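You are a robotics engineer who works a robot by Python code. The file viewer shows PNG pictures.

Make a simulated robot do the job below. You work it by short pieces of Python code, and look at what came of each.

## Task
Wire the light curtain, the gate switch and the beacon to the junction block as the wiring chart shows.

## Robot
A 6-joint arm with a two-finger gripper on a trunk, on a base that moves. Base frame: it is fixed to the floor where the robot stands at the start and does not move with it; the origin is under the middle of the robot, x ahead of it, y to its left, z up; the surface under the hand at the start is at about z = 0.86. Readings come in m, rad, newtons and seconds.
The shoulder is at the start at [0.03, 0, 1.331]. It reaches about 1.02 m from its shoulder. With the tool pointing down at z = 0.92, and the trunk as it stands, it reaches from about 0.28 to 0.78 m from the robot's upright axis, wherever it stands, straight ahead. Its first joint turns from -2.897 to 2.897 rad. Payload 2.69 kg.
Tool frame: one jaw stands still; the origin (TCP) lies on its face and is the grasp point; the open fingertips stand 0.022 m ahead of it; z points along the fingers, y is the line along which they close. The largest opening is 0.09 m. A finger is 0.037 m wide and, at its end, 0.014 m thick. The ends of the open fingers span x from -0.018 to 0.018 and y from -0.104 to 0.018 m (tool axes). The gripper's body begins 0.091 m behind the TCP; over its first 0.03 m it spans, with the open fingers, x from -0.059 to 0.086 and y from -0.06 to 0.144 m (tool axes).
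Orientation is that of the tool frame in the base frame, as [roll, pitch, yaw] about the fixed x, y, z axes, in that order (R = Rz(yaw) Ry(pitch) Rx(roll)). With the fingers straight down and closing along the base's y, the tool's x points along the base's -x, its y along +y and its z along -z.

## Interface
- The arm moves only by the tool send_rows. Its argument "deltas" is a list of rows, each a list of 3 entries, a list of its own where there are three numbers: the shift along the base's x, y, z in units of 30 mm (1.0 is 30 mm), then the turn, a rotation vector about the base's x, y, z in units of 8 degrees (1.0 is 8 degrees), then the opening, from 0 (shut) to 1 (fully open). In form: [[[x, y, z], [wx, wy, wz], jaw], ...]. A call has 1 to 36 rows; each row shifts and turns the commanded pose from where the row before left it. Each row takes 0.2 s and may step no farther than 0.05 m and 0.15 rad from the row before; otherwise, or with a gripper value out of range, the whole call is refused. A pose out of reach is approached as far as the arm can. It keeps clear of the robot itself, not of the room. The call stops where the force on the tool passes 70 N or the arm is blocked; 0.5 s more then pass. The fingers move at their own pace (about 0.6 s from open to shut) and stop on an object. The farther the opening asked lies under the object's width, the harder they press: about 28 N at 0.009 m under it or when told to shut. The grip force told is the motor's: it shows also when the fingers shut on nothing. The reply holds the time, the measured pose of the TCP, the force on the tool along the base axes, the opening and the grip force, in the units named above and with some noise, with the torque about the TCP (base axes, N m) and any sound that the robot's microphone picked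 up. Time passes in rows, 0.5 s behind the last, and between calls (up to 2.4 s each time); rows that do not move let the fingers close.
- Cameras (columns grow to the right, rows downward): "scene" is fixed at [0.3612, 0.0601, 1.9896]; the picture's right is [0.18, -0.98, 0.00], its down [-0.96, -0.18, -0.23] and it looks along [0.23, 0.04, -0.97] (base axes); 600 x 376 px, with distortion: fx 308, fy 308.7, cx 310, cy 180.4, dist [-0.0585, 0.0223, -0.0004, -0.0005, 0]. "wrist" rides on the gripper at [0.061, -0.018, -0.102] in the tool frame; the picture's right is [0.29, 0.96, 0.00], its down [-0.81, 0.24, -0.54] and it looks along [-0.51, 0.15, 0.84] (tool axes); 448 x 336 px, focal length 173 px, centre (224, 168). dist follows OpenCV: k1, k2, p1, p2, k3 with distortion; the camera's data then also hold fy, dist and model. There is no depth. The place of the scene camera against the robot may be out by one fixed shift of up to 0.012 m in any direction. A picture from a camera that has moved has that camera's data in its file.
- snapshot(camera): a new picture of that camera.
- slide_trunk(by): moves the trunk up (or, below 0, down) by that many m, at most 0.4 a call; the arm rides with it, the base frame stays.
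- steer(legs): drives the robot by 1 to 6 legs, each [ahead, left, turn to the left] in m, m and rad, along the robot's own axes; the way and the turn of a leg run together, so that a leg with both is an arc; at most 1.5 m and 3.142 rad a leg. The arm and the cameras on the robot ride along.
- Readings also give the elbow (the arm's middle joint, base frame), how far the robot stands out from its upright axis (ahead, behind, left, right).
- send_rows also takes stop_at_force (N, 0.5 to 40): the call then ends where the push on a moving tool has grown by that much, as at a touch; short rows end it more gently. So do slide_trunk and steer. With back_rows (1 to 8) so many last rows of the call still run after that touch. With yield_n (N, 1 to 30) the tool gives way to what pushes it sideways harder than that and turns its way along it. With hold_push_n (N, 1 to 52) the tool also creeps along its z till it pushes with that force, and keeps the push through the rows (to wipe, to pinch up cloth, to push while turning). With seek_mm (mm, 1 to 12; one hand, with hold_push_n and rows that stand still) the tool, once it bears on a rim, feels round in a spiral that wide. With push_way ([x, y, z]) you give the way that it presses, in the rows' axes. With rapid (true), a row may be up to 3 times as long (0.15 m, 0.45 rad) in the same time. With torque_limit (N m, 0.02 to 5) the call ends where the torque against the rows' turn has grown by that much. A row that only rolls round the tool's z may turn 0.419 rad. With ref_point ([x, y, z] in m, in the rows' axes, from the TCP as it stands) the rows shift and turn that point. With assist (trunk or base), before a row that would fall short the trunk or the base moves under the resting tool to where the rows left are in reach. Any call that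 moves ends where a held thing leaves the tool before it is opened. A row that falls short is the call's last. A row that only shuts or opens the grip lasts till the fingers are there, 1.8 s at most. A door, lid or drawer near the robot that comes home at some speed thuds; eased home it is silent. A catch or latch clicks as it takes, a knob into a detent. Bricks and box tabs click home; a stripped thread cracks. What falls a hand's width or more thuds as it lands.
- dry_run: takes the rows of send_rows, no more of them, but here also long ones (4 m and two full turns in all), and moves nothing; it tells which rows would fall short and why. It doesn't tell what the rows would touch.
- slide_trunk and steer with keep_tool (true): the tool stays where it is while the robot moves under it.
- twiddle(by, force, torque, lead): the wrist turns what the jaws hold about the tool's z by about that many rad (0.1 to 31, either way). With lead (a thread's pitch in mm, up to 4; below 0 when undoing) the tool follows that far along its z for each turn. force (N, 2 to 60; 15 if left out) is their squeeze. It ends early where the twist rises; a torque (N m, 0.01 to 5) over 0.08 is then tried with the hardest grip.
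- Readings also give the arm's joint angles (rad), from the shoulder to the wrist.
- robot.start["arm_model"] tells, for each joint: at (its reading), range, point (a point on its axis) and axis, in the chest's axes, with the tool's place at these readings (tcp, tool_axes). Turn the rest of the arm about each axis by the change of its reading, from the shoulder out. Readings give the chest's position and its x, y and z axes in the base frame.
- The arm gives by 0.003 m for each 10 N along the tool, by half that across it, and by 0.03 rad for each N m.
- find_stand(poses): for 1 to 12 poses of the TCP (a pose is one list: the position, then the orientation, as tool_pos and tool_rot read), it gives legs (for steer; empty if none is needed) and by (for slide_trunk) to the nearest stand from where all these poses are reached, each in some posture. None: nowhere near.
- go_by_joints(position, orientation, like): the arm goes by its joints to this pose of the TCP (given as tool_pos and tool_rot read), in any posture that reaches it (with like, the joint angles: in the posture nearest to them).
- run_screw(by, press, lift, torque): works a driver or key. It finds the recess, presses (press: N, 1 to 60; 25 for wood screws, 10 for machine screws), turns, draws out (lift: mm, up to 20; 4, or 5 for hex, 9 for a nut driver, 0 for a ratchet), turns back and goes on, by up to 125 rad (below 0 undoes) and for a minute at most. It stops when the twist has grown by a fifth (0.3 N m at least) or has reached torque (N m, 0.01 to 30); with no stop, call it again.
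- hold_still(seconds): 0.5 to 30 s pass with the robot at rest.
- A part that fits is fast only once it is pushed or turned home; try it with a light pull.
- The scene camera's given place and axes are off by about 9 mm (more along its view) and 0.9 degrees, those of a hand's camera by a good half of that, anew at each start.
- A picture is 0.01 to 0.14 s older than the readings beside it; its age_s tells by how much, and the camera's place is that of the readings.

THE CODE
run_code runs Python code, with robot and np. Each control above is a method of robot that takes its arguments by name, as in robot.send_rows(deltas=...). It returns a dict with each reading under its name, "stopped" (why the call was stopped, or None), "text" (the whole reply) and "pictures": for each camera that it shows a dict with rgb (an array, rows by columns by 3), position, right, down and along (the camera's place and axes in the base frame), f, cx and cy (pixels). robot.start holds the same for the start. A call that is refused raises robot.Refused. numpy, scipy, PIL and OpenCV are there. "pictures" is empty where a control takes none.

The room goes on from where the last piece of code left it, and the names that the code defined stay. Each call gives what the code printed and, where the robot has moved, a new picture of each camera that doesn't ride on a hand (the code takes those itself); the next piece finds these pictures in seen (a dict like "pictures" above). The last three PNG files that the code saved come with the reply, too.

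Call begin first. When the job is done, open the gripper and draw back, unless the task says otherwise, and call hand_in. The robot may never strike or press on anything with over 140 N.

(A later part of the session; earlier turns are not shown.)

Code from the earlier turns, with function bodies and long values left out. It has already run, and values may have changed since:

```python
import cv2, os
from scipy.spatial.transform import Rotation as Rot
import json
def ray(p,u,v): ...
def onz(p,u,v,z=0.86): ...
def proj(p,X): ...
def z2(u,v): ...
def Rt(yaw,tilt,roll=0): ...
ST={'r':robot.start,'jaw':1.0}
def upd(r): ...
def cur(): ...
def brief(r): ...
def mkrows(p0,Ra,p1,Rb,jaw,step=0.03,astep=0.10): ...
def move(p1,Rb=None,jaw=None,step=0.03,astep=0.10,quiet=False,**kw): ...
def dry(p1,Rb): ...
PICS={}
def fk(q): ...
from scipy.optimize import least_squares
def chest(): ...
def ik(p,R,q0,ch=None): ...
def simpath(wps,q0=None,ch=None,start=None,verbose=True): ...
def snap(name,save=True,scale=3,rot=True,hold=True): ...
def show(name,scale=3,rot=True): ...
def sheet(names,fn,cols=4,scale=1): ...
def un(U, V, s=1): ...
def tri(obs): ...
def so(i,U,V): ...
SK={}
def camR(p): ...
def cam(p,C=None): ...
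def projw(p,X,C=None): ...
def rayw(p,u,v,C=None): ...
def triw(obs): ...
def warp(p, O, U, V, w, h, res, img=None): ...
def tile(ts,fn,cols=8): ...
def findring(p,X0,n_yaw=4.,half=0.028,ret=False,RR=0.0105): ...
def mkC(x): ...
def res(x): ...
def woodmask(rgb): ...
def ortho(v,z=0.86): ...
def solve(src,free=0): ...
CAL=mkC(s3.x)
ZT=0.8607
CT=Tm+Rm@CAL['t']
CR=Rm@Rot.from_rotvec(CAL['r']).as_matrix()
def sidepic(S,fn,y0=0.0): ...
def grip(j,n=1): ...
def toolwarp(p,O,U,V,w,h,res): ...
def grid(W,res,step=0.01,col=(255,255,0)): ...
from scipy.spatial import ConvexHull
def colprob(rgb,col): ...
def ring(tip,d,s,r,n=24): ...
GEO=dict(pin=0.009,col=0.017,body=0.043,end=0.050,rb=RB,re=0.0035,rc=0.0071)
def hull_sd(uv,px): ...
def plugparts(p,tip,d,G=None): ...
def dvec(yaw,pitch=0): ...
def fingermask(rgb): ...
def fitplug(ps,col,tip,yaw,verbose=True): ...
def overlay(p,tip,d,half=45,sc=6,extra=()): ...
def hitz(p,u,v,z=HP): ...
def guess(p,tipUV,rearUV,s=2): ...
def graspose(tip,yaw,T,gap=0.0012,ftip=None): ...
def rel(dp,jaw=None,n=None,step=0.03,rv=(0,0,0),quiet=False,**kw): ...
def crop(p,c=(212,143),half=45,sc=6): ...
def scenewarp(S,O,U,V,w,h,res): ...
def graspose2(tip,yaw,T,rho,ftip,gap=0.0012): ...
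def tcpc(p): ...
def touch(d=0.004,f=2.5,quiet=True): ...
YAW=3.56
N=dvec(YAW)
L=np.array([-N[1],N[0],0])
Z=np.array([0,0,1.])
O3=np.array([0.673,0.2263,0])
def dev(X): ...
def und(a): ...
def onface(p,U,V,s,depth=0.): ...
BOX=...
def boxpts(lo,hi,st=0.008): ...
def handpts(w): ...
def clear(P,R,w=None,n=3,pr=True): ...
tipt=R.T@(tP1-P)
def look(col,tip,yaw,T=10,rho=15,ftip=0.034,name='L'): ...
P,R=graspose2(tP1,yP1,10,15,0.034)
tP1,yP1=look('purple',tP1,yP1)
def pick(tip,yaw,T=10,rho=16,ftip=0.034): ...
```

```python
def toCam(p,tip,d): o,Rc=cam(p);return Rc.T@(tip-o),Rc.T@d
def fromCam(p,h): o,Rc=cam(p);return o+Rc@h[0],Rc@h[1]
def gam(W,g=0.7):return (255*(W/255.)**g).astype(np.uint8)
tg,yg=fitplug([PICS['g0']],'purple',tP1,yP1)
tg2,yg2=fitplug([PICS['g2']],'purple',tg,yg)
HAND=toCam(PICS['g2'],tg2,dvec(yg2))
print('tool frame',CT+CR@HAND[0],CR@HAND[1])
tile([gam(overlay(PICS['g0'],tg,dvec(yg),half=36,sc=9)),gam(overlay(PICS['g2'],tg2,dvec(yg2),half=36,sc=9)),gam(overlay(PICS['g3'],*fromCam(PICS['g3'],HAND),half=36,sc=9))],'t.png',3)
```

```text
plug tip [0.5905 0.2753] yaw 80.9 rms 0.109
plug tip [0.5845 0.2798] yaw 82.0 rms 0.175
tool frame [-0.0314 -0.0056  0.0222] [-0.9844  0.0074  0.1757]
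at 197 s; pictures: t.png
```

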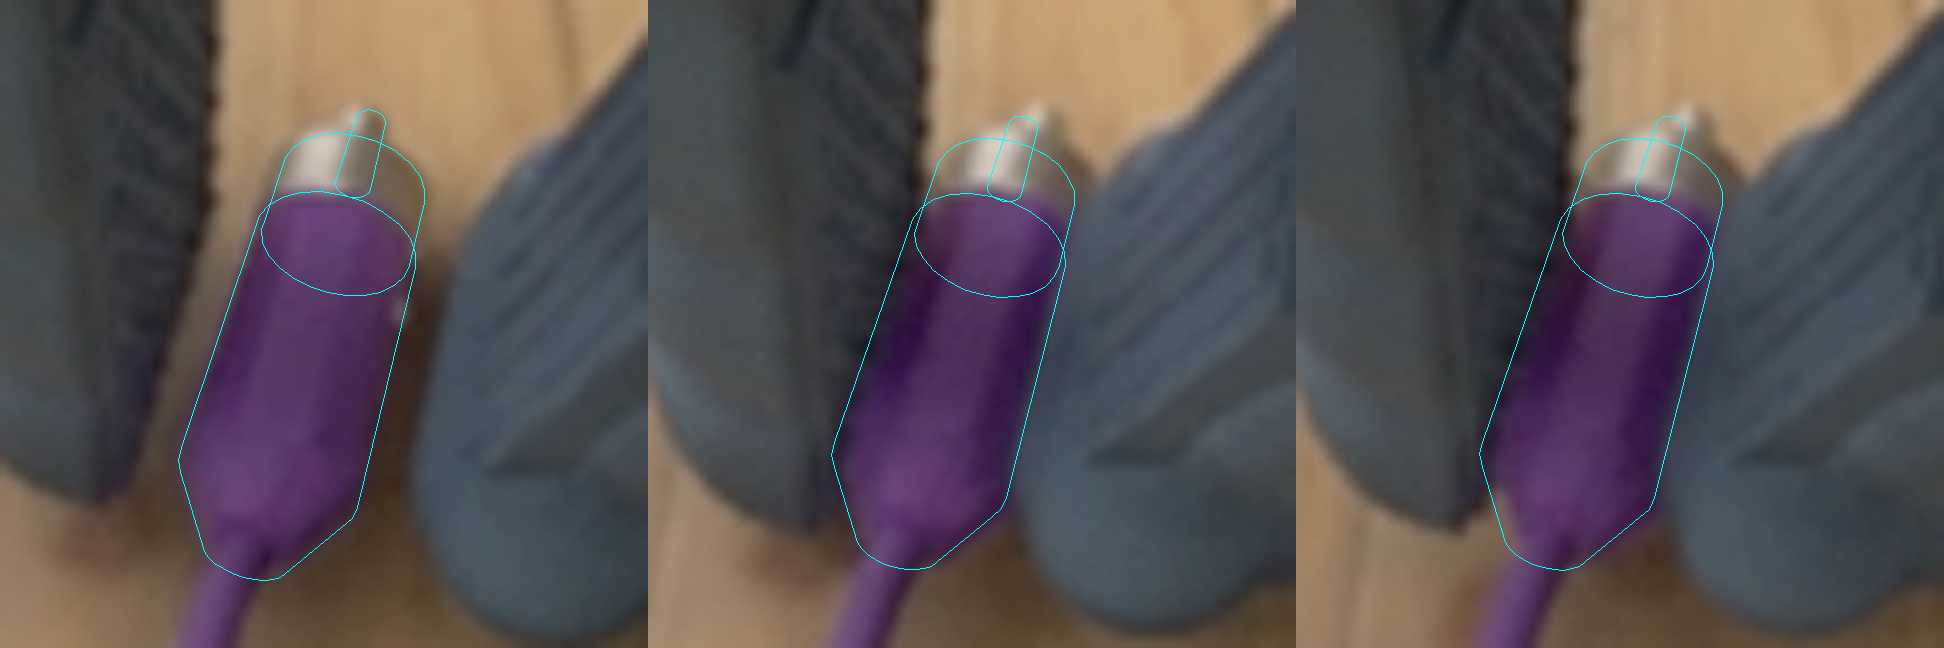

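```python
p=PICS['g2'];uv=projw(p,tg2)+[-2.0,1.3];tg3=hitz(p,*uv)
rear=tg2-0.045*dvec(yg2);rear=hitz(p,*(projw(p,rear)+[-1.0,0.3]))
dg=(tg3-rear)/np.linalg.norm(tg3-rear)
HAND=toCam(p,tg3,dg);print(CT+CR@HAND[0],CR@HAND[1])
def inspose(X,rho=16,T=10,N_=None):
    N_=N if N_ is None else N_
    tt,dt=CT+CR@HAND[0],CR@HAND[1]
    R=Rt(YAW,T,rho);a=np.cross(R@dt,N_);R=Rot.from_rotvec(a/np.linalg.norm(a)*np.arcsin(np.linalg.norm(a))).as_matrix()@R
    return np.array(X)-R@tt,R
P4,R4=inspose(SK['p4']-0.025*N)
p0,Ra=cur()
wp=[(p0+[-0.015,0,0.05],Ra),([0.575,0.21,0.95],Rt(45,10,16)),(P4+[-0.015,0,0.02],R4),(P4,R4)]
simpath(wp)
for w_ in wp:clear(*w_,0.014)
for w_ in wp:r=move(*w_,step=0.015,astep=0.07,quiet=True);print(r['grip_width'],r['stopped'])
p=snap('i0',scale=2)
def ringpts(X,r):
    t=np.arange(40)*2*np.pi/40;return X+r*(np.cos(t)[:,None]*L+np.sin(t)[:,None]*Z)
def ov(p,n,half=36,sc=9):
    t,d=fromCam(p,HAND);c=projw(p,t-0.005*d);u0,v0=int(c[0]-half),int(c[1]-half)
    W=gam(cv2.resize(p['rgb'][v0:v0+2*half,u0:u0+2*half],None,fx=sc,fy=sc,interpolation=cv2.INTER_CUBIC));W0=W.copy()
    X=SK[n] if isinstance(n,str) else n
    for k,uv in enumerate(list(plugparts(p,t,d))+[projw(p,ringpts(X,.0105)),projw(p,ringpts(X,.002))]):
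        q=((uv[ConvexHull(uv).vertices]-[u0,v0]+.5)*sc-.5);cv2.polylines(W,[np.round(q).astype(np.int32)],True,(0,255,255) if k<3 else (0,255,0),1)
    return [np.ascontiguousarray(W0[::-1,::-1]),np.ascontiguousarray(W[::-1,::-1])]
tile(ov(p,'p4',40,10),'t.png',2)
print('tip rel',dev(fromCam(p,HAND)[0])-dev(SK['p4']))
```

```text
[-0.033  -0.0071  0.0217] [-0.9853 -0.0098  0.1708]
[0.5638 0.2476 0.9449] q [-0.32  0.62  0.    1.4   0.29  1.3  -1.18] maxstep 0.04 min|q6| 1.27 err 0.0000 
[0.575 0.21  0.95 ] q [-0.23  0.51  0.    1.58  0.38  1.08 -0.71] maxstep 0.07 min|q6| 1.08 err 0.0000 
[0.5998 0.1746 0.9429] q [-0.19  0.44  0.    1.71  0.36  0.8  -0.08] maxstep 0.09 min|q6| 0.80 err 0.0000 
[0.6148 0.1746 0.9229] q [-0.19  0.49  0.    1.68  0.36  0.78 -0.1 ] maxstep 0.06 min|q6| 0.78 err 0.0000 
[(41.7, 'moving', 'block'), (64.1, 'body', 'block'), (84.4, 'cam', 'block')]
[(49.4, 'moving', 'block'), (76.3, 'body', 'block'), (84.4, 'fixed', 'block')]
[(55.4, 'tip', 'block'), (55.5, 'fixed', 'block'), (55.7, 'moving', 'block')]
[(40.4, 'tip', 'block'), (40.5, 'fixed', 'block'), (40.7, 'moving', 'block')]
0.0133 None
0.0133 None
0.0133 None
0.0133 None
tip rel [-0.0244 -0.0003  0.001 ]
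at 206 s; pictures: scene, i0.png, t.png
```

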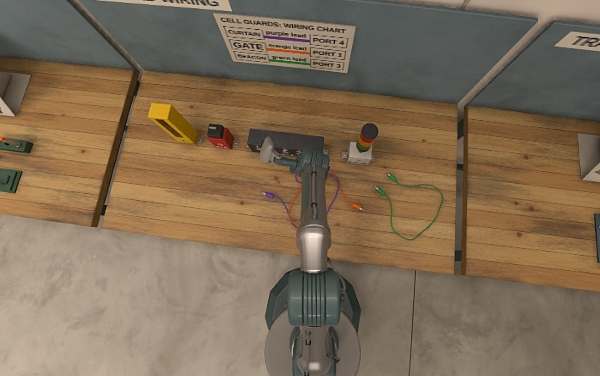

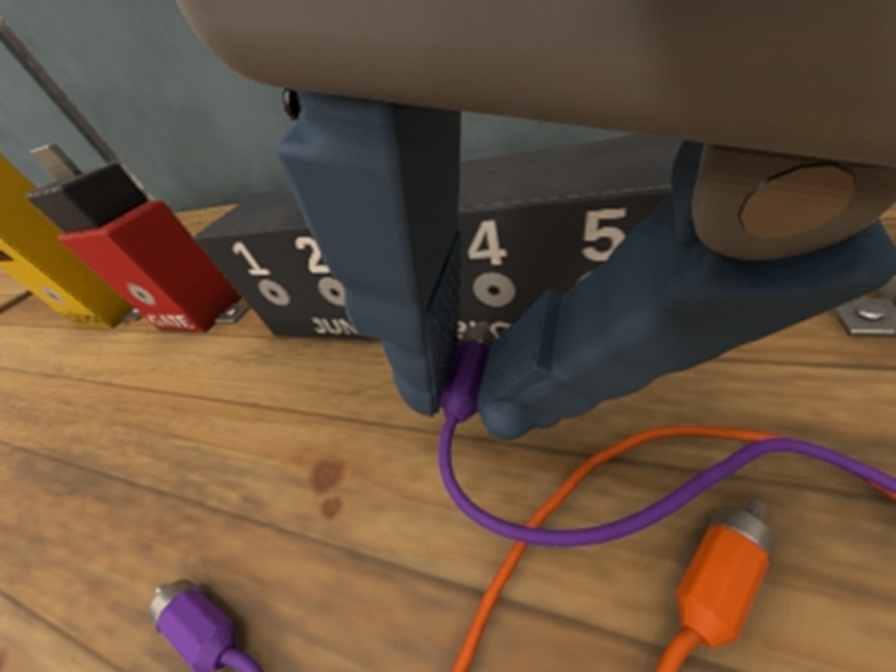

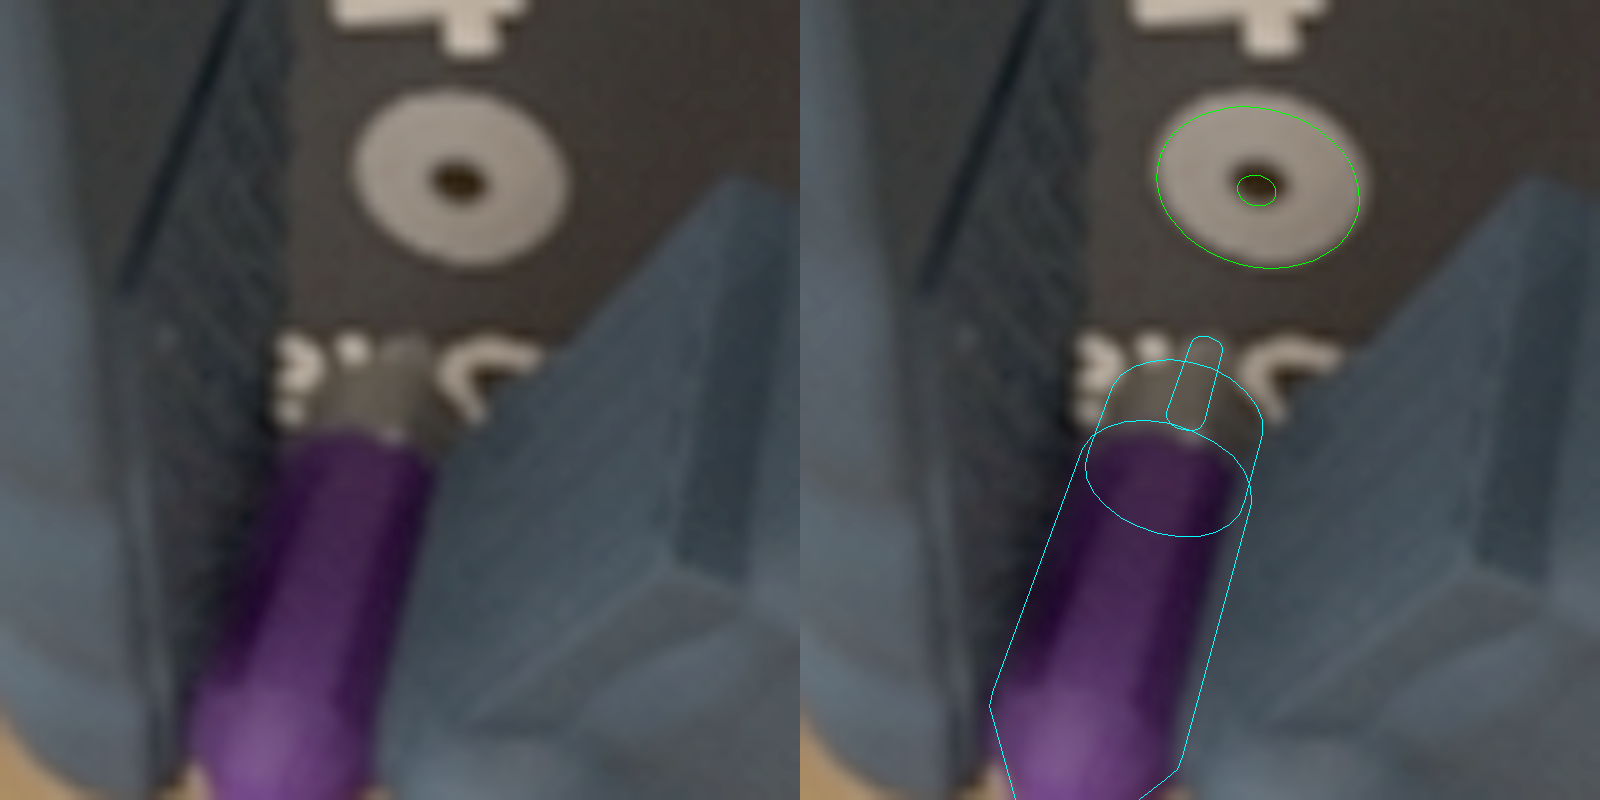

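```python
def hole(p,n):
    uv,s=findring(p,SK[n],YAW,half=0.018,RR=0.011);o,d=rayw(p,*uv);return o+d*(((SK[n]-o)@N)/(d@N)),s
def err(p,n):
    X,s=hole(p,n);e=dev(fromCam(p,HAND)[0])-dev(X);print('score %.2f hole-SK'%s,(dev(X)-dev(SK[n]))*1000,'tip-hole mm',e*1000);return e
def D(n=0,l=0,z=0):return n*N+l*L+z*Z
e=err(p,'p4')
rel(D(0.008,-e[1],-e[2]),step=0.004,quiet=True)
p=snap('i1',save=False);e=err(p,'p4');t1=ov(p,'p4')
rel(D(-e[0]-0.004,-e[1],-e[2]),step=0.003,quiet=True)
p=snap('i2',save=False);print(1000*(dev(fromCam(p,HAND)[0])-dev(SK['p4'])));t2_=ov(p,'p4')
tile(t1+t2_,'t.png',2)
```

```text
score 0.95 hole-SK [ 0.   -0.25  1.25] tip-hole mm [-24.4274  -0.003   -0.2468]
score 0.92 hole-SK [ 0.   -0.25  1.25] tip-hole mm [-17.1402  -0.1264   0.1579]
[-5.2909  1.3045  1.1381]
at 209 s; pictures: scene, t.png
```

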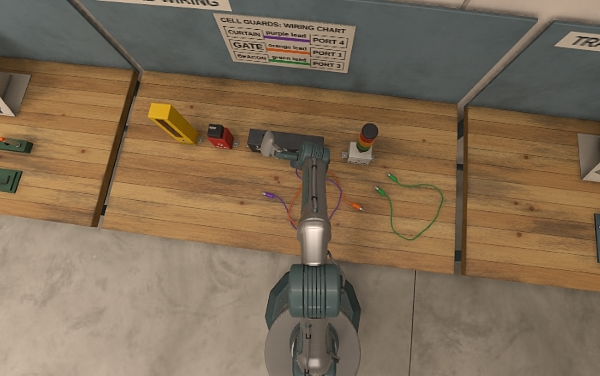

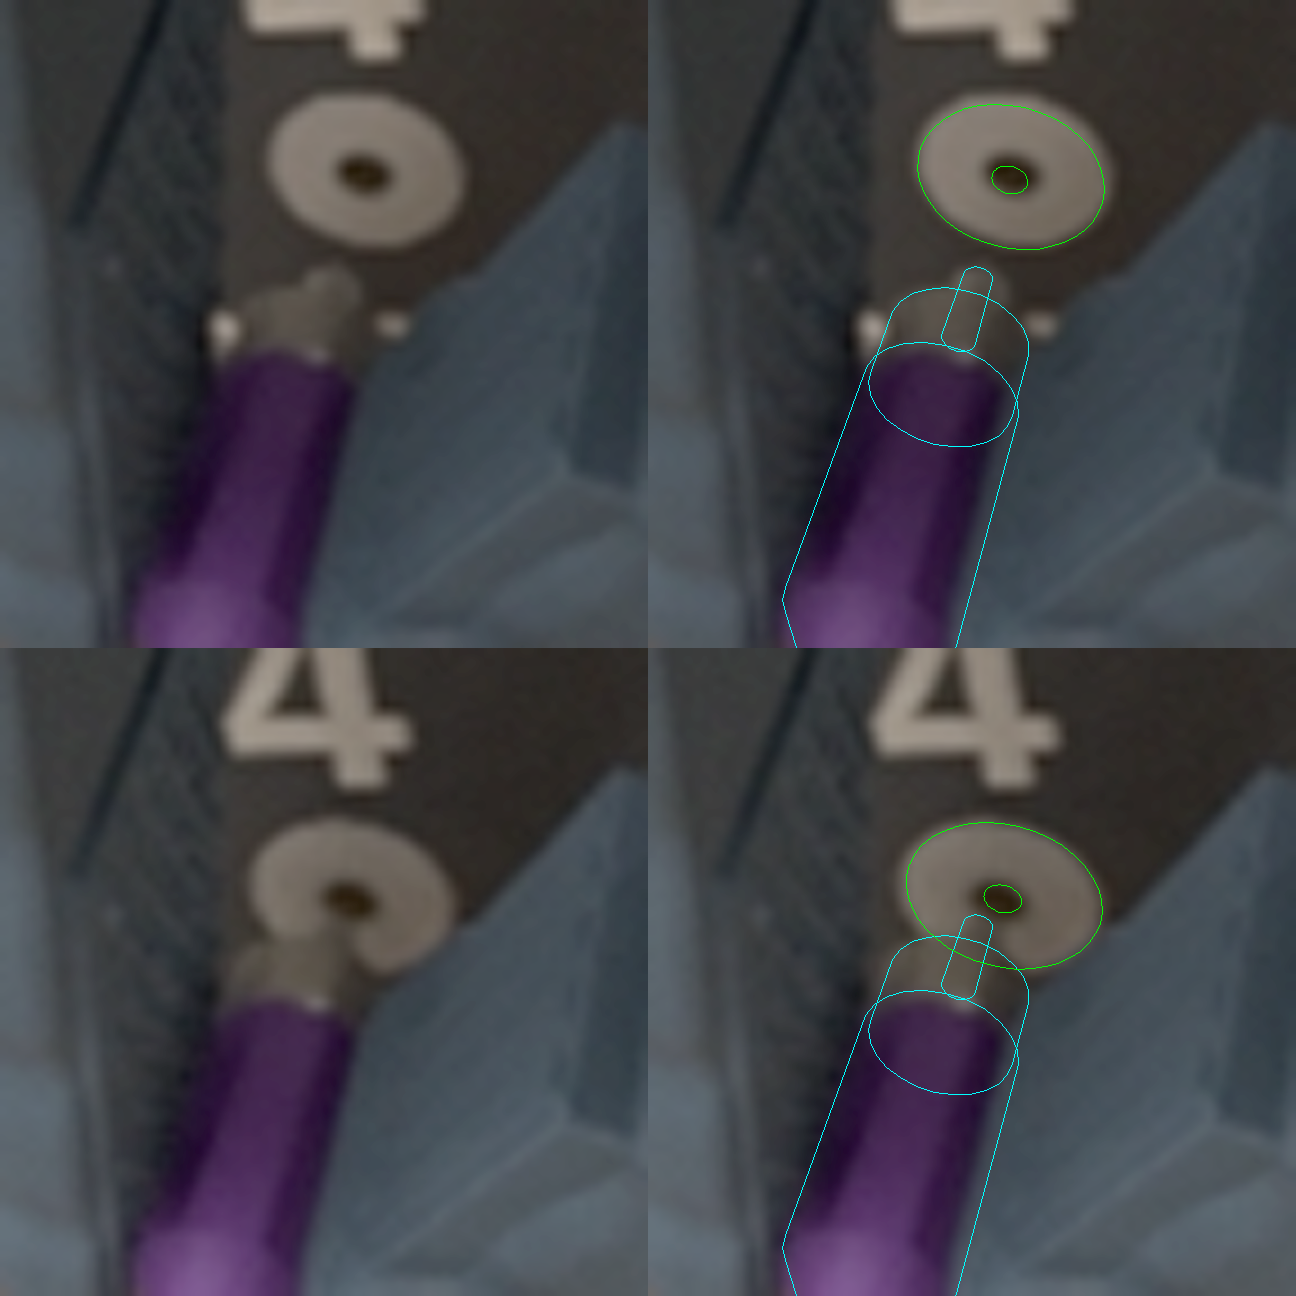

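```python
GEO.update(pin=0.009)
JJ,II=np.mgrid[0:336,0:448];PX=np.c_[II.ravel(),JJ.ravel()].astype(float)
def hole(p,n,held=True):
    X0=SK[n].copy();g=p['rgb'].astype(float)
    o,Rc=cam(p);dr=np.c_[(PX-CAL['c'])/CAL['f'],np.ones(len(PX))]@Rc.T
    lam=((X0-o)@N)/np.where(np.abs(dr@N)<1e-6,1e-6,dr@N);Xf=o+dr*lam[:,None]-X0;lz=np.c_[Xf@L,Xf@Z]
    ok=(lam>0)&~fingermask(p['rgb']).ravel()
    if held:
        t,d=fromCam(p,HAND)
        for uv in plugparts(p,t,d):ok&=hull_sd(uv,PX)>2.5
    G=g.reshape(-1,3)
    def resid(c,sel):
        r=np.linalg.norm(lz[sel]-c[:2],axis=1)
        A=np.c_[np.ones(sel.sum()),1/(1+np.exp(np.clip((r-0.011)/0.0005,-30,30))),1/(1+np.exp(np.clip((r-0.0027)/0.0005,-30,30)))]
        A=np.c_[A,A[:,:2]*lz[sel][:,:1]*100,A[:,:2]*lz[sel][:,1:]*100]
        co=np.linalg.lstsq(A,G[sel],rcond=None)[0];return (A@co-G[sel]).ravel()
    best=None
    for a in np.arange(-.006,.0061,.002):
        for b in np.arange(-.006,.0061,.002):
            sel=ok&(np.linalg.norm(lz-[a,b],axis=1)<0.0135)
            if sel.sum()<50:continue
            sc=np.mean(resid(np.array([a,b]),sel)**2)/G[sel].var(0).mean()
            if best is None or sc<best[0]:best=(sc,a,b)
    c=np.array(best[1:])
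    for it in range(2):
        sel=ok&(np.linalg.norm(lz-c,axis=1)<0.0135);s=least_squares(lambda x:resid(x/1000,sel),c*1000+1e-3,diff_step=None);c=s.x/1000
    return X0+c[0]*L+c[1]*Z,1-np.mean(s.fun**2)/G[sel].var(0).mean()
def shiftHand(du,dv):
    # shift in the rotated picture, px
    global HAND
    t=HAND[0].copy();t[0]-=du/CAL['f']*t[2];t[1]-=dv/CAL['f']*t[2];HAND=(t,HAND[1])
shiftHand(0.6,0)
for n in('i0','i1','i2'):e=err(PICS[n],'p4');print(dev(PICS[n]['tcp'])*1000,dev(tcpc(PICS[n]))*1000)
```

```text
score 0.98 hole-SK [ 0.     -0.4705  1.1291] tip-hole mm [-24.2727  -0.3022  -0.2575]
[-60.9298 -48.5103 924.1   ] [-60.6716 -48.0493 924.127 ]
score 0.98 hole-SK [-0.     -0.5105  0.8554] tip-hole mm [-16.9858  -0.3855   0.4205]
[-53.9934 -48.1402 924.3   ] [-53.4295 -48.1238 924.5017]
score 0.98 hole-SK [-0.      0.3923 -0.2732] tip-hole mm [-5.1356  0.393   1.2791]
[-41.1436 -47.7374 925.2   ] [-41.6155 -46.6546 924.1017]
at 209 s; pictures: none, as the robot has not moved
```

```python
rel(D(0.002,-0.0003,-0.0008),step=0.001,quiet=True)
p=snap('i3',save=False);e=err(p,'p4');t1=ov(p,'p4')
r=rel(D(0.014),step=0.001,stop_at_force=4)
p=snap('i4',save=False);e=err(p,'p4');brief(ST['r'])
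tile(t1+ov(p,'p4'),'t.png',2)
```

```text
score 0.98 hole-SK [-0.      0.3029  0.3217] tip-hole mm [-2.5693 -1.0486  0.7018]
pos [0.6441, 0.1763, 0.9225] rot [2.853, 0.161, -3.123] F [-1.0, 0.8, -0.5] T [0.02, 0.0, 0.05] w 0.0133 gf 27.9 q [-0.183, 0.553, 0.0, 1.581, 0.353, 0.831, -0.073] stop stopped in row 11: the force on the tool changed by as much as was asked; the commanded pose now lies on the row's line, as far along as the tool got
    ["joints allow a turn about the tool's z of: [2.967, -2.793]", "stopped in row 11: the force on the tool changed by as much as was asked; the commanded pose now lies on the row's line, as far along as the tool got"]
score 0.97 hole-SK [-0.     -0.2171  0.3814] tip-hole mm [ 2.907  -1.0966 -0.2817]
pos [0.644, 0.1758, 0.9229] rot [2.853, 0.161, -3.123] F [-0.8, -0.1, -1.2] T [0.03, 0.06, 0.03] w 0.0133 gf 27.8 q [-0.183, 0.553, 0.0, 1.581, 0.353, 0.833, -0.075] stop None
    ['mean force: [-1.34, 0.37, -0.61]']
at 213 s; pictures: scene, t.png
```

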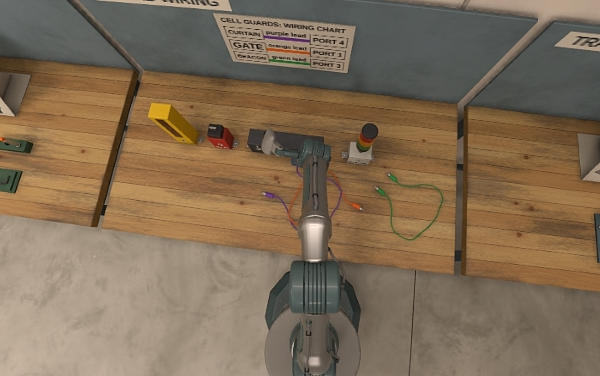

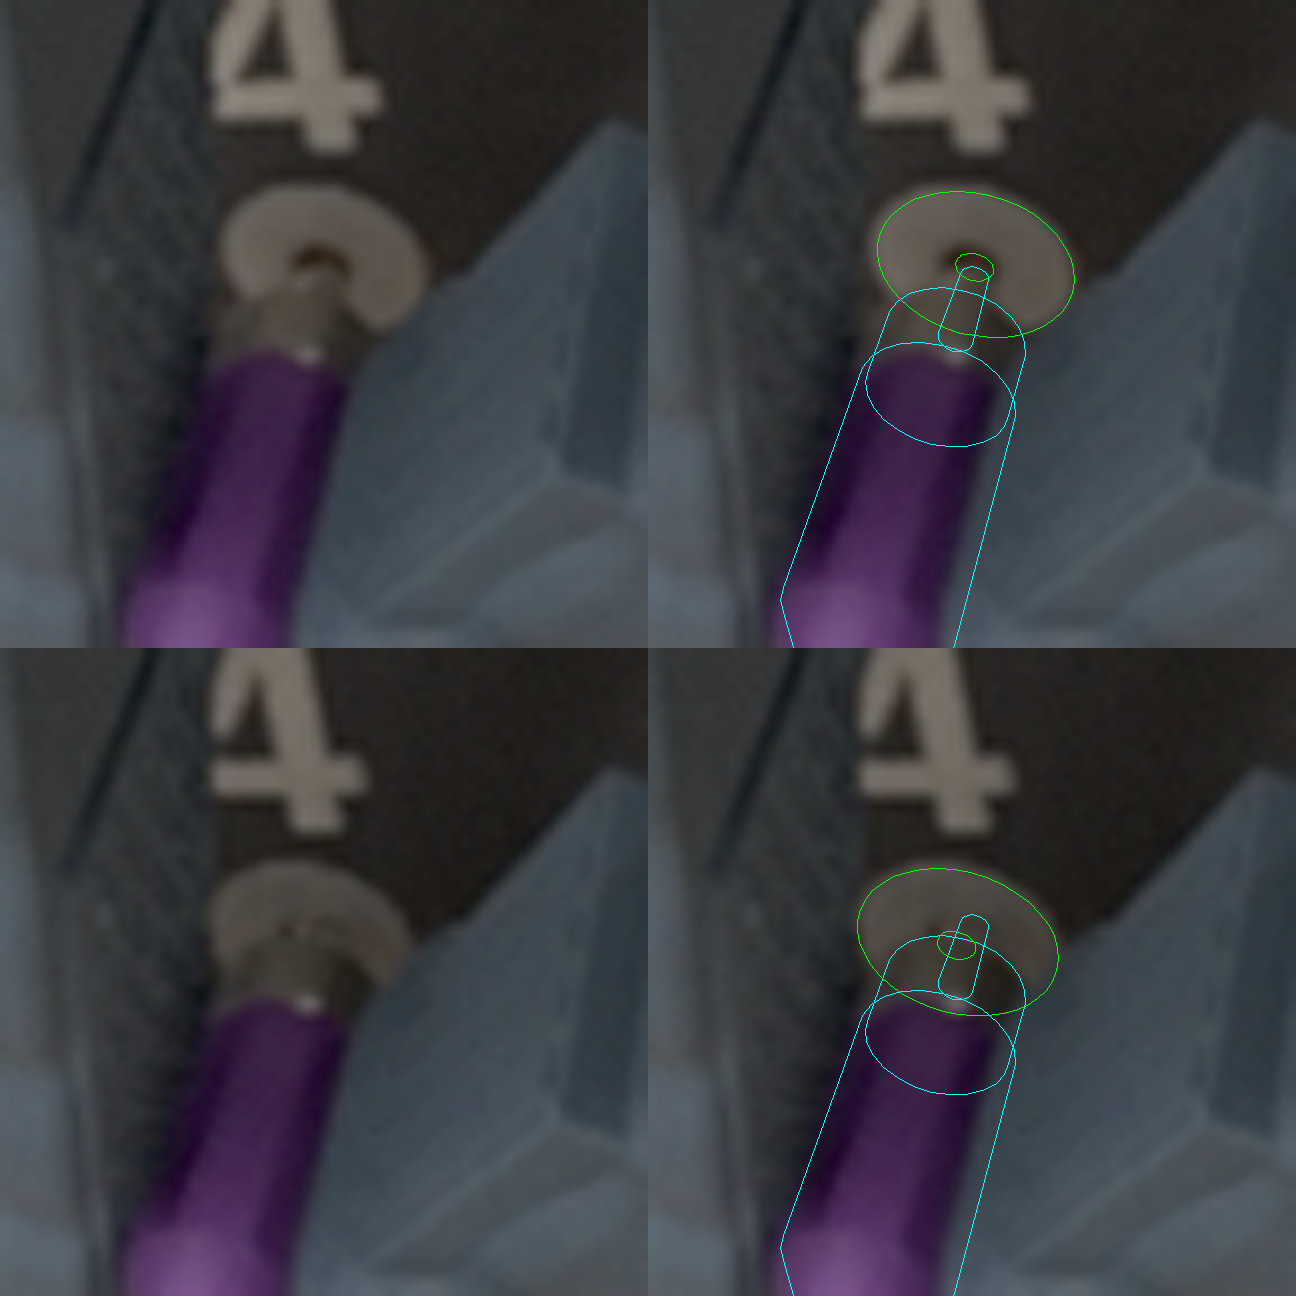

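```python
def meanF(r):
    for l in r['text'].split('\n'):
        if l.startswith('mean force'):return np.array(json.loads(l.split(':')[1]))
    return np.array(r['wrist_force'])
def extra(r):
    return [l for l in r['text'].split('\n') if l.split(':')[0] not in ('time','tool_pos','tool_rot','wrist_force','ft_torque','grip_width','finger_force','joint angles','elbow','trunk travel left (down, up)','robot x, y, heading','stands out','chest position','chest axes','mean force',"joints allow a turn about the tool's z of")]
def stepin(dn,dl=0,dz=0):
    j=ST['jaw'];r=upd(robot.send_rows(deltas=[[(D(dn,dl,dz)/0.03).tolist(),[0,0,0],j]]+[[[0,0,0],[0,0,0],j]]*3))
    F=meanF(r);F=np.array([F@N,F@L,F[2]]);t=dev(np.array(r['tool_pos'])+cur()[1]@(CT+CR@HAND[0]))
    print('tip n,l,z',(t*1000).round(1),'F n,l,z',F.round(1),'w',r['grip_width'],extra(r));return F,t,r
for i in range(10):
    F,t,r=stepin(0.001,0.0003 if i<2 else 0)
    if F[0]<-16 or abs(F[1])>8 or abs(F[2])>8:break
p=snap('i5',save=False);e=err(p,'p4');tile(ov(p,'p4'),'t.png',2)
```

```text
tip n,l,z [  3.6 -51.5 905. ] F n,l,z [-5.8 -0.7 -0.7] w 0.0133 []
tip n,l,z [  3.6 -51.4 905. ] F n,l,z [-6.4 -0.6 -0.4] w 0.0133 []
tip n,l,z [  3.8 -51.3 905. ] F n,l,z [-9.8 -1.  -0.1] w 0.0133 []
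tip n,l,z [  3.8 -51.3 904.9] F n,l,z [-12.8  -1.3   2.5] w 0.0133 []
tip n,l,z [  3.9 -51.  904.8] F n,l,z [-15.1  -1.4   1.4] w 0.0128 []
tip n,l,z [  9.1 -49.2 904.5] F n,l,z [-14.5  -0.6   0.6] w 0.0133 []
tip n,l,z [  9.2 -49.1 904.6] F n,l,z [-8.6  0.6 -1.4] w 0.0133 []
tip n,l,z [  8.2 -49.2 905.4] F n,l,z [-10.7   0.9  -0.3] w 0.0133 []
tip n,l,z [  8.4 -49.2 905.3] F n,l,z [-11.9   0.1   0.4] w 0.0133 []
tip n,l,z [ 10.3 -49.5 904.5] F n,l,z [-10.5   0.2  -0.7] w 0.0133 []
score 0.98 hole-SK [ 0.      0.7534 -1.4492] tip-hole mm [9.6611 0.4203 0.372 ]
at 223 s; pictures: scene, t.png
```

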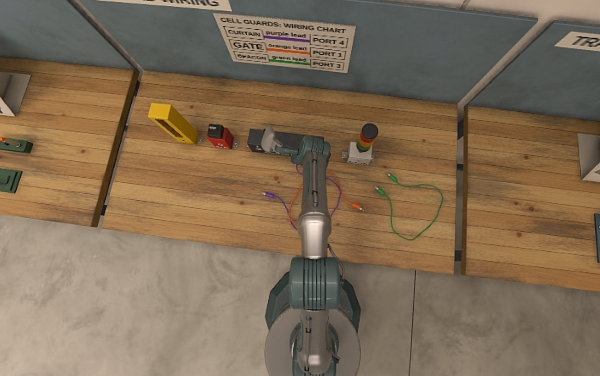

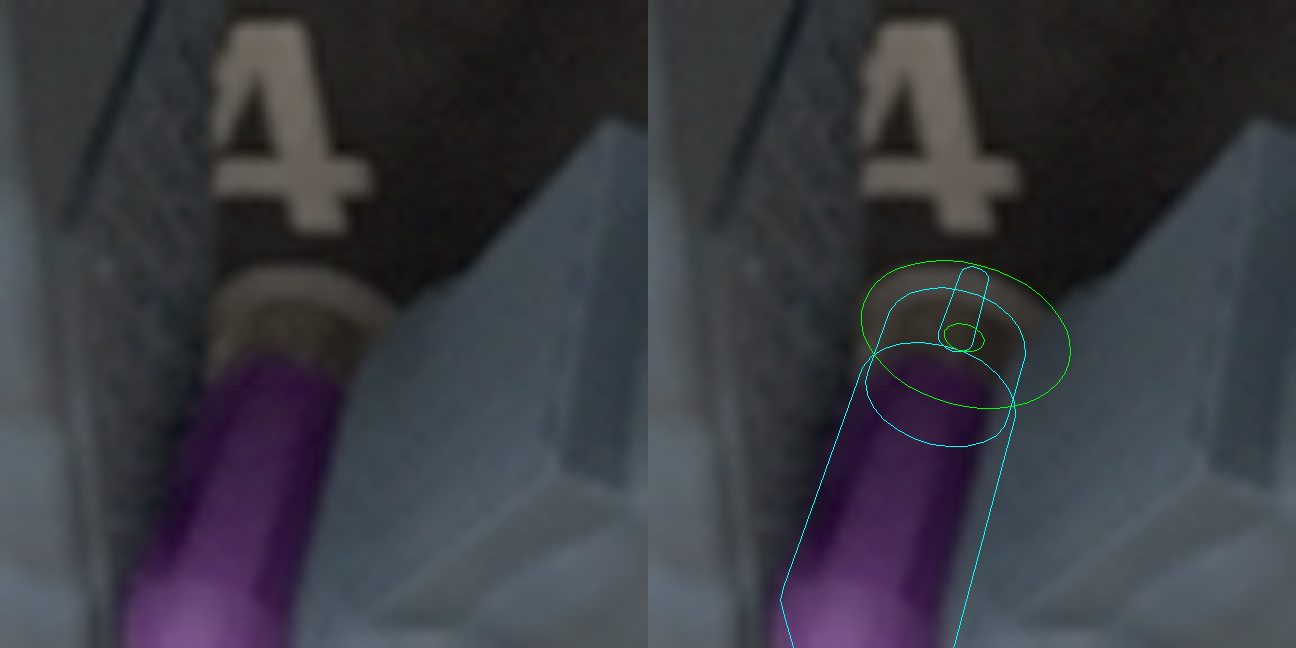

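```python
for i in range(5):
    F,t,r=stepin(0.001)
    if F[0]<-19 or abs(F[1])>8 or abs(F[2])>8:break
p=snap('i6',save=False);e=err(p,'p4');tile(ov(p,'p4'),'t.png',2)
```

```text
tip n,l,z [ 10.3 -49.5 904.5] F n,l,z [-9.1  2.  -2.3] w 0.0133 []
tip n,l,z [ 12.8 -50.  904. ] F n,l,z [-10.9   0.6  -1.9] w 0.0133 ['heard: snap']
tip n,l,z [ 12.9 -50.1 904. ] F n,l,z [-14.   -0.2  -1.3] w 0.0133 []
tip n,l,z [ 12.8 -50.1 903.9] F n,l,z [-14.9   0.   -1. ] w 0.0133 []
tip n,l,z [ 12.9 -50.  904. ] F n,l,z [-18.4   0.2   1.3] w 0.0133 []
score 0.80 hole-SK [ 0.      7.5567 10.3258] tip-hole mm [ 13.6324  -5.6905 -12.029 ]
at 228 s; pictures: scene, t.png
```

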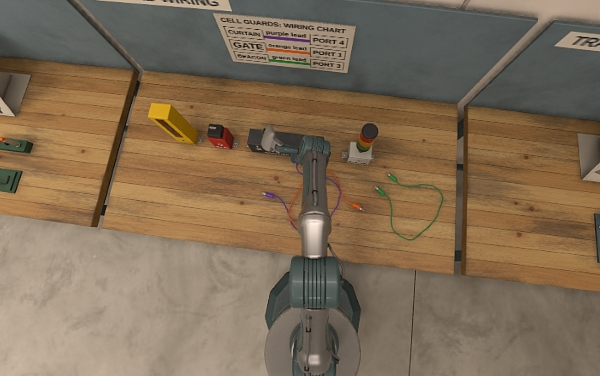

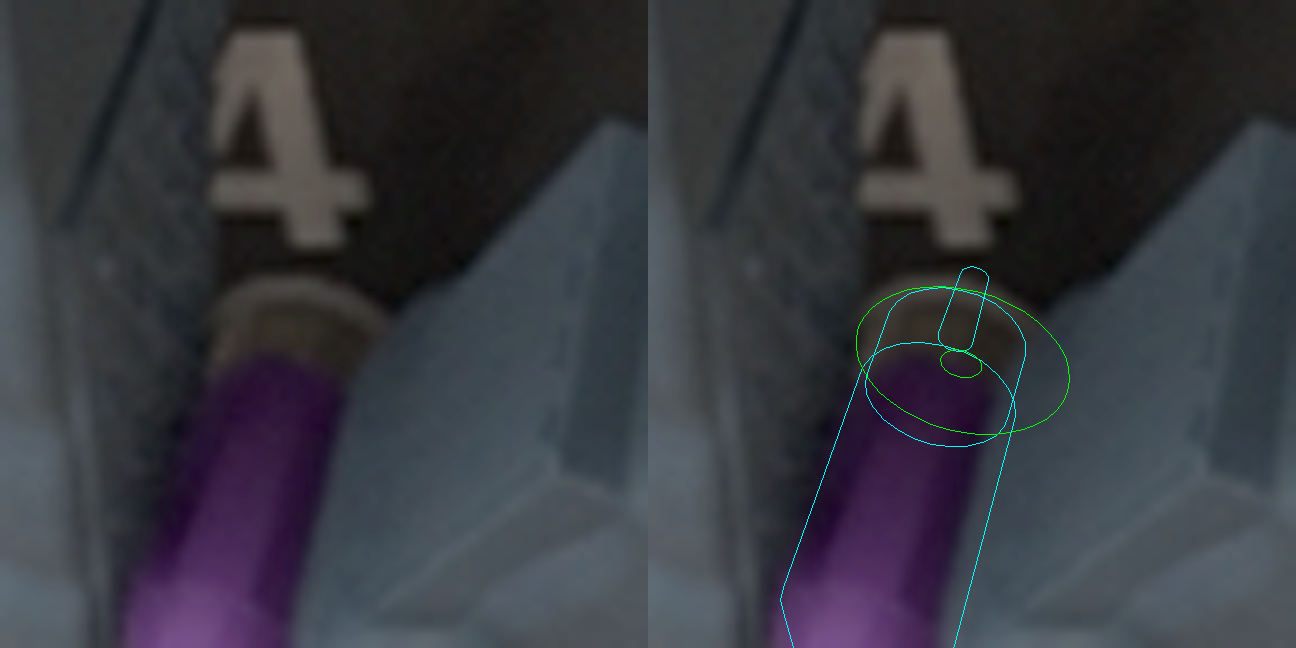

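```python
for i in range(12):
    F,t,r=stepin(-0.0015 if i<4 else -0.0007)
    if F[0]>2.5:break
```

```text
tip n,l,z [ 12.9 -50.  903.9] F n,l,z [-16.1   0.1   1.3] w 0.0133 []
tip n,l,z [ 12.8 -49.9 904. ] F n,l,z [-10.2   0.6  -1.7] w 0.0133 []
tip n,l,z [ 12.9 -50.  904. ] F n,l,z [-5.9  0.8 -2.7] w 0.0133 []
tip n,l,z [ 12.9 -50.  904.2] F n,l,z [-2.4  1.  -3.6] w 0.0133 []
tip n,l,z [ 12.9 -50.  904.3] F n,l,z [-1.6  1.2 -4.9] w 0.0133 []
tip n,l,z [ 12.9 -50.  904.3] F n,l,z [ 1.5  1.4 -2.3] w 0.0133 []
tip n,l,z [ 12.9 -50.  904.4] F n,l,z [ 5.2  2.2 -2.4] w 0.0133 []
at 234 s; pictures: scene
```

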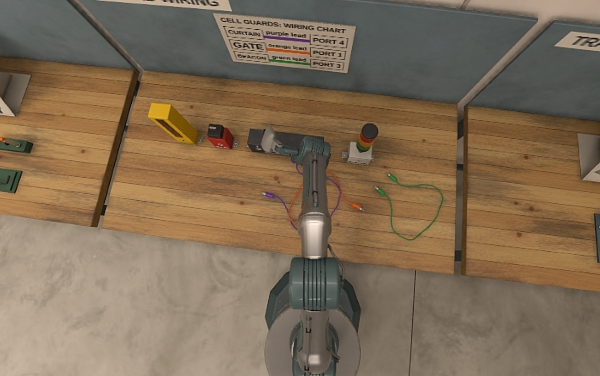

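```python
stepin(0.0012,0,-0.0004)
def release():
    r=grip(0.16);r=grip(0.28,2);print('open',r['grip_width'],meanF(r),extra(r))
    p0,R=cur()
    rel(0.003*R[:,1]-0.0015*N,step=0.0015,quiet=True)
    r=rel(-0.035*R[:,2]-0.004*N,step=0.005,quiet=True,stop_at_force=6);print(r['stopped'],extra(r))
    r=rel([-0.03,0,0.02],step=0.015,quiet=True)
release()
move([0.60,0.23,0.965],Rt(-25,0),jaw=0.6,quiet=True)
p=snap('a',scale=3)
```

```text
tip n,l,z [ 12.9 -50.  904.5] F n,l,z [ 3.4 -0.2 -4. ] w 0.0133 []
open 0.0253 [-0.13 -0.16 -0.35] []
None []
at 244 s; pictures: scene, a.png
```

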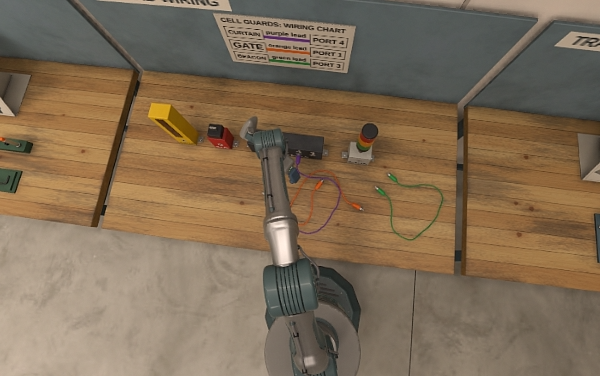

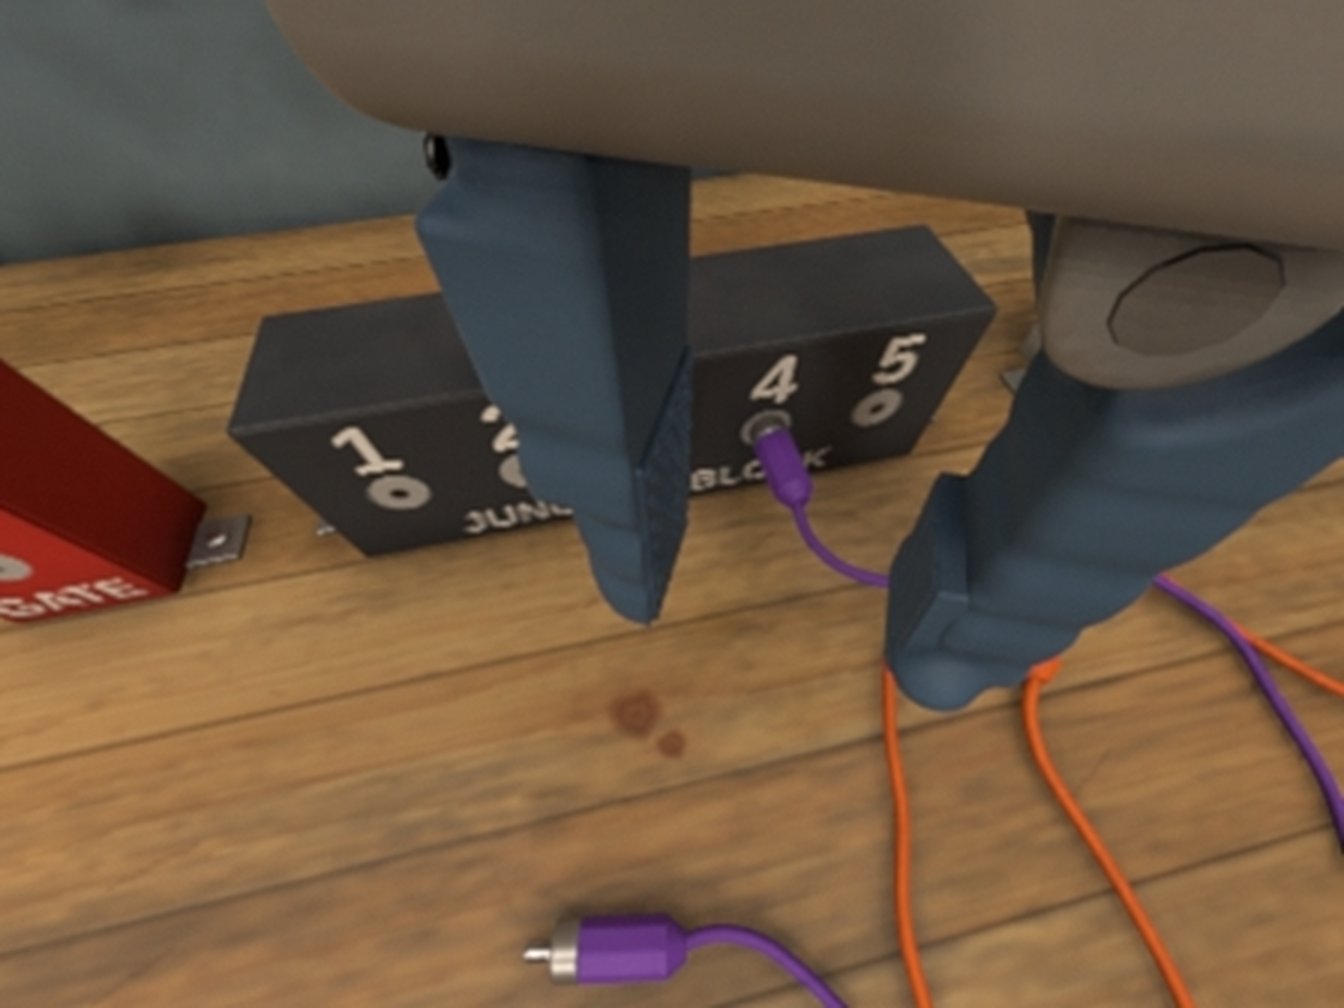

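```python
move([0.50,0.20,1.02],Rt(0,0),quiet=True)
r=upd(robot.steer(legs=[[-0.015,0.27,0]]));print(r['text'])
wp=[([0.555,0.46,0.95],Rt(0,8)),([0.56,0.56,0.94],Rt(5,10,10)),([0.56,0.66,0.95],Rt(-15,10)),([0.55,0.52,0.97],Rt(35,10)),([0.56,0.40,0.95],Rt(-10,10))]
simpath(wp)
for w_ in wp:clear(*w_,0.09)
```

```text
time: 248.1
tool_pos: [0.4857, 0.4757, 1.0193]
tool_rot: [3.138, -0.006, 3.141]
wrist_force: [0.5, 0.0, -0.3]
ft_torque: [-0.01, 0.01, 0.03]
grip_width: 0.0533
finger_force: 0.0
joint angles: [-0.405, 0.281, 0.0, 1.696, 0.003, 1.166, 0.405]
elbow: [0.1528, 0.3291, 1.3716]
trunk travel left (down, up): [-0.061, 0.479]
robot x, y, heading: [-0.0171, 0.2733, -0.0]
stands out: [0.586, 0.27, 0.359, 0.27]
chest position: [-0.0132, 0.2744, 0.9919]
chest axes: [[1.0, 0.0016, -0.0025], [-0.0016, 1.0, -0.001], [0.0025, 0.001, 1.0]]
[0.555 0.46  0.95 ] q [-0.34  0.41  0.    1.7  -0.06  0.89  0.38] maxstep 0.07 min|q6| 0.89 err 0.0000 
[0.56 0.56 0.94] q [-0.44  0.48  0.    1.64  0.14  0.8   0.28] maxstep 0.05 min|q6| 0.80 err 0.0000 
[0.56 0.66 0.95] q [-0.66  0.66  0.    1.3  -0.16  1.08  0.99] maxstep 0.21 min|q6| 0.84 err 0.0000 
[0.55 0.52 0.97] q [-0.41  0.41  0.    1.65  0.05  0.9  -0.23] maxstep 0.14 min|q6| 0.90 err 0.0000 
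[0.56 0.4  0.95] q [-0.25  0.38  0.    1.77 -0.09  0.84  0.48] maxstep 0.09 min|q6| 0.84 err 0.0000 
[(67.1, 'pod', 'curtain'), (76.7, 'box', 'key'), (77.7, 'box', 'gatehead')]
[(49.8, 'box', 'curtain'), (69.5, 'pod', 'curtain'), (71.3, 'tip', 'curtain')]
[(45.1, 'box', 'curtain'), (66.8, 'tip', 'curtain'), (66.9, 'fixed', 'curtain')]
[(32.6, 'moving', 'gatehead'), (39.8, 'moving', 'gate'), (48.2, 'moving', 'key')]
[(51.2, 'pod', 'curtain'), (76.5, 'pod', 'gatehead'), (77.0, 'pod', 'key')]
at 248 s; pictures: scene
```

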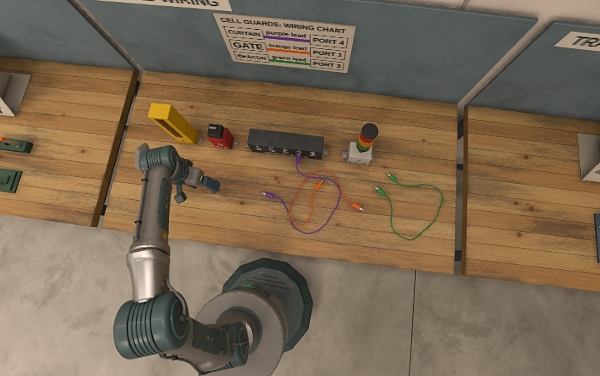

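```python
for i,w_ in enumerate(wp):
    r=move(*w_,jaw=1.0,quiet=True);snap('d%d'%i,save=False)
    if r['stopped']:brief(r);break
sheet(['d%d'%i for i in range(5)],'sheet.png',cols=3)
def visible(p,X):
    uv=projw(p,ringpts(X,0.013))
    if (uv<2).any() or (uv[:,0]>445).any() or (uv[:,1]>333).any():return False
    m=fingermask(p['rgb']);return not m[uv[:,1].astype(int),uv[:,0].astype(int)].any()
def locate(n,vs):
    for it in range(2):
        obs=[]
        for v in vs:
            p=PICS[v]
            if not visible(p,SK[n]):continue
            X,s=hole(p,n,False)
            if it:print(v,round(s,3),(dev(X)*1000).round(1))
            if s>0.9:obs.append((p,projw(p,X)))
        X,e=triw(obs);SK[n]=X
    print(n,X,dev(X),e)
for n in('gate','cur','p1'):locate(n,['d%d'%i for i in range(5)])
```

```text
d1 0.973 [  3.8 244.4 904. ]
d2 0.838 [  3.8 238.9 903. ]
d3 0.975 [  3.8 244.4 904. ]
gate [0.6616 0.4705 0.904 ] [0.0038 0.2444 0.904 ] [[0.0, 0.0], [0.0, -0.0]]
d0 0.927 [ -1.1 384.7 906.6]
d2 0.95 [ -1.1 384.2 907.3]
d3 0.7 [ -1.1 382.4 908.4]
d4 0.926 [ -1.1 384.2 906.2]
cur [0.6481 0.6096 0.9067] [-0.0011  0.3841  0.9067] [[-0.3, 0.0], [0.1, -0.3], [0.2, 0.3]]
d0 0.866 [ 22.1  84.2 887.7]
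d4 0.846 [ 22.1  88.5 887.4]
Traceback (most recent call last):
  File "code50", line 21, in <module>
    for n in('gate','cur','p1'):locate(n,['d%d'%i for i in range(5)])
                                ~~~~~~^^^^^^^^^^^^^^^^^^^^^^^^^^^^^^^
  File "code50", line 19, in locate
    X,e=triw(obs);SK[n]=X
        ~~~~^^^^^
  File "code9", line 20, in triw
    X=np.linalg.solve(A,b)
numpy.linalg.LinAlgError: Singular matrix
at 260 s; pictures: scene, sheet.png
```

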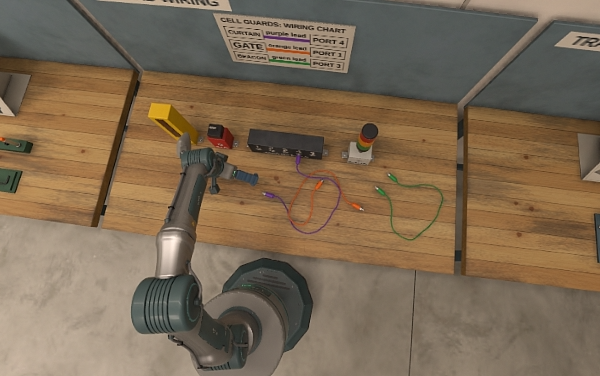

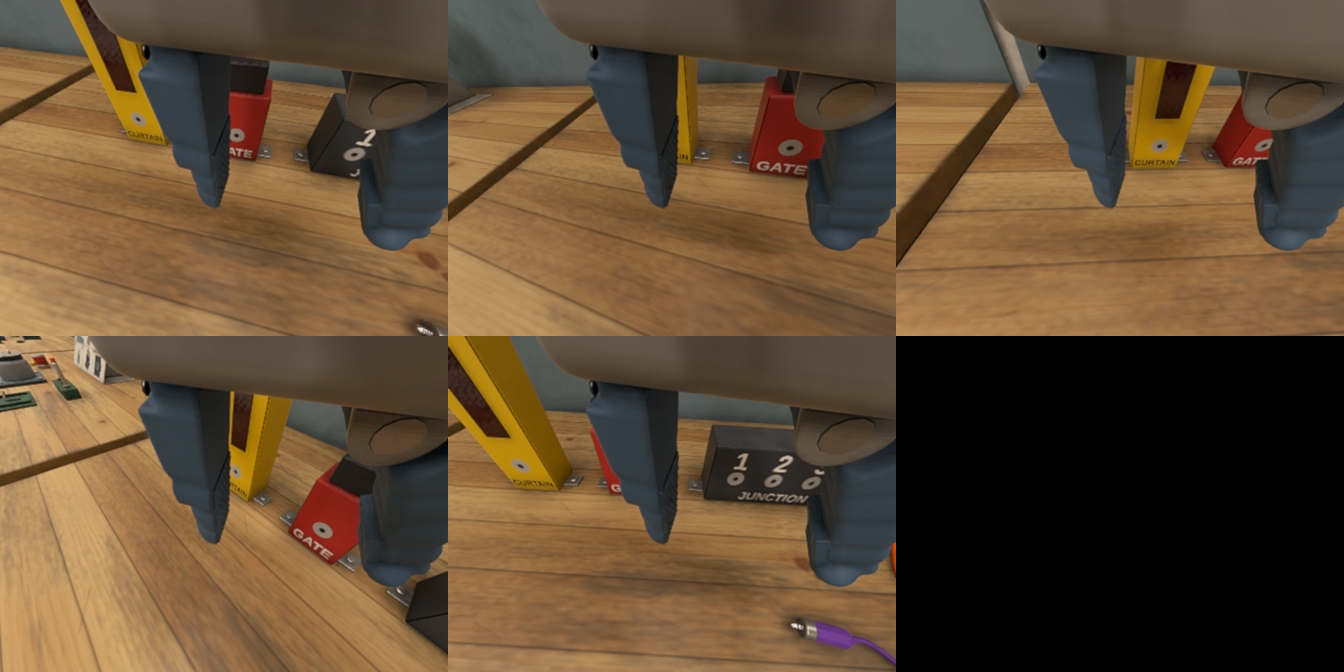

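```python
SK['p1']=und([0,0.0998,0.9058]);SK['gate']=und([0,0.2446,0.9057]);SK['cur']=und([0,0.3842,0.9059])
for n,v in(('p1','d4'),('gate','d1'),('gate','d3'),('cur','d2'),('cur','d4')):X,s=hole(PICS[v],n,False);print(n,v,round(s,2),dev(X)*1000)
ts=[grid(warp(PICS[v],und([0,0.45,1.06]),-L,-Z,560,440,0.0005)[0],0.0005) for v in('d0','d2','d4')]
tile(ts,'t.png',3)
```

```text
p1 d4 0.99 [ -0.      98.5335 905.2451]
gate d1 0.97 [  0.     245.7519 906.8463]
gate d3 0.98 [  0.     244.4081 907.8624]
cur d2 0.95 [  0.     383.7698 906.4044]
cur d4 0.93 [  0.     385.3512 905.3968]
at 260 s; pictures: t.png
```

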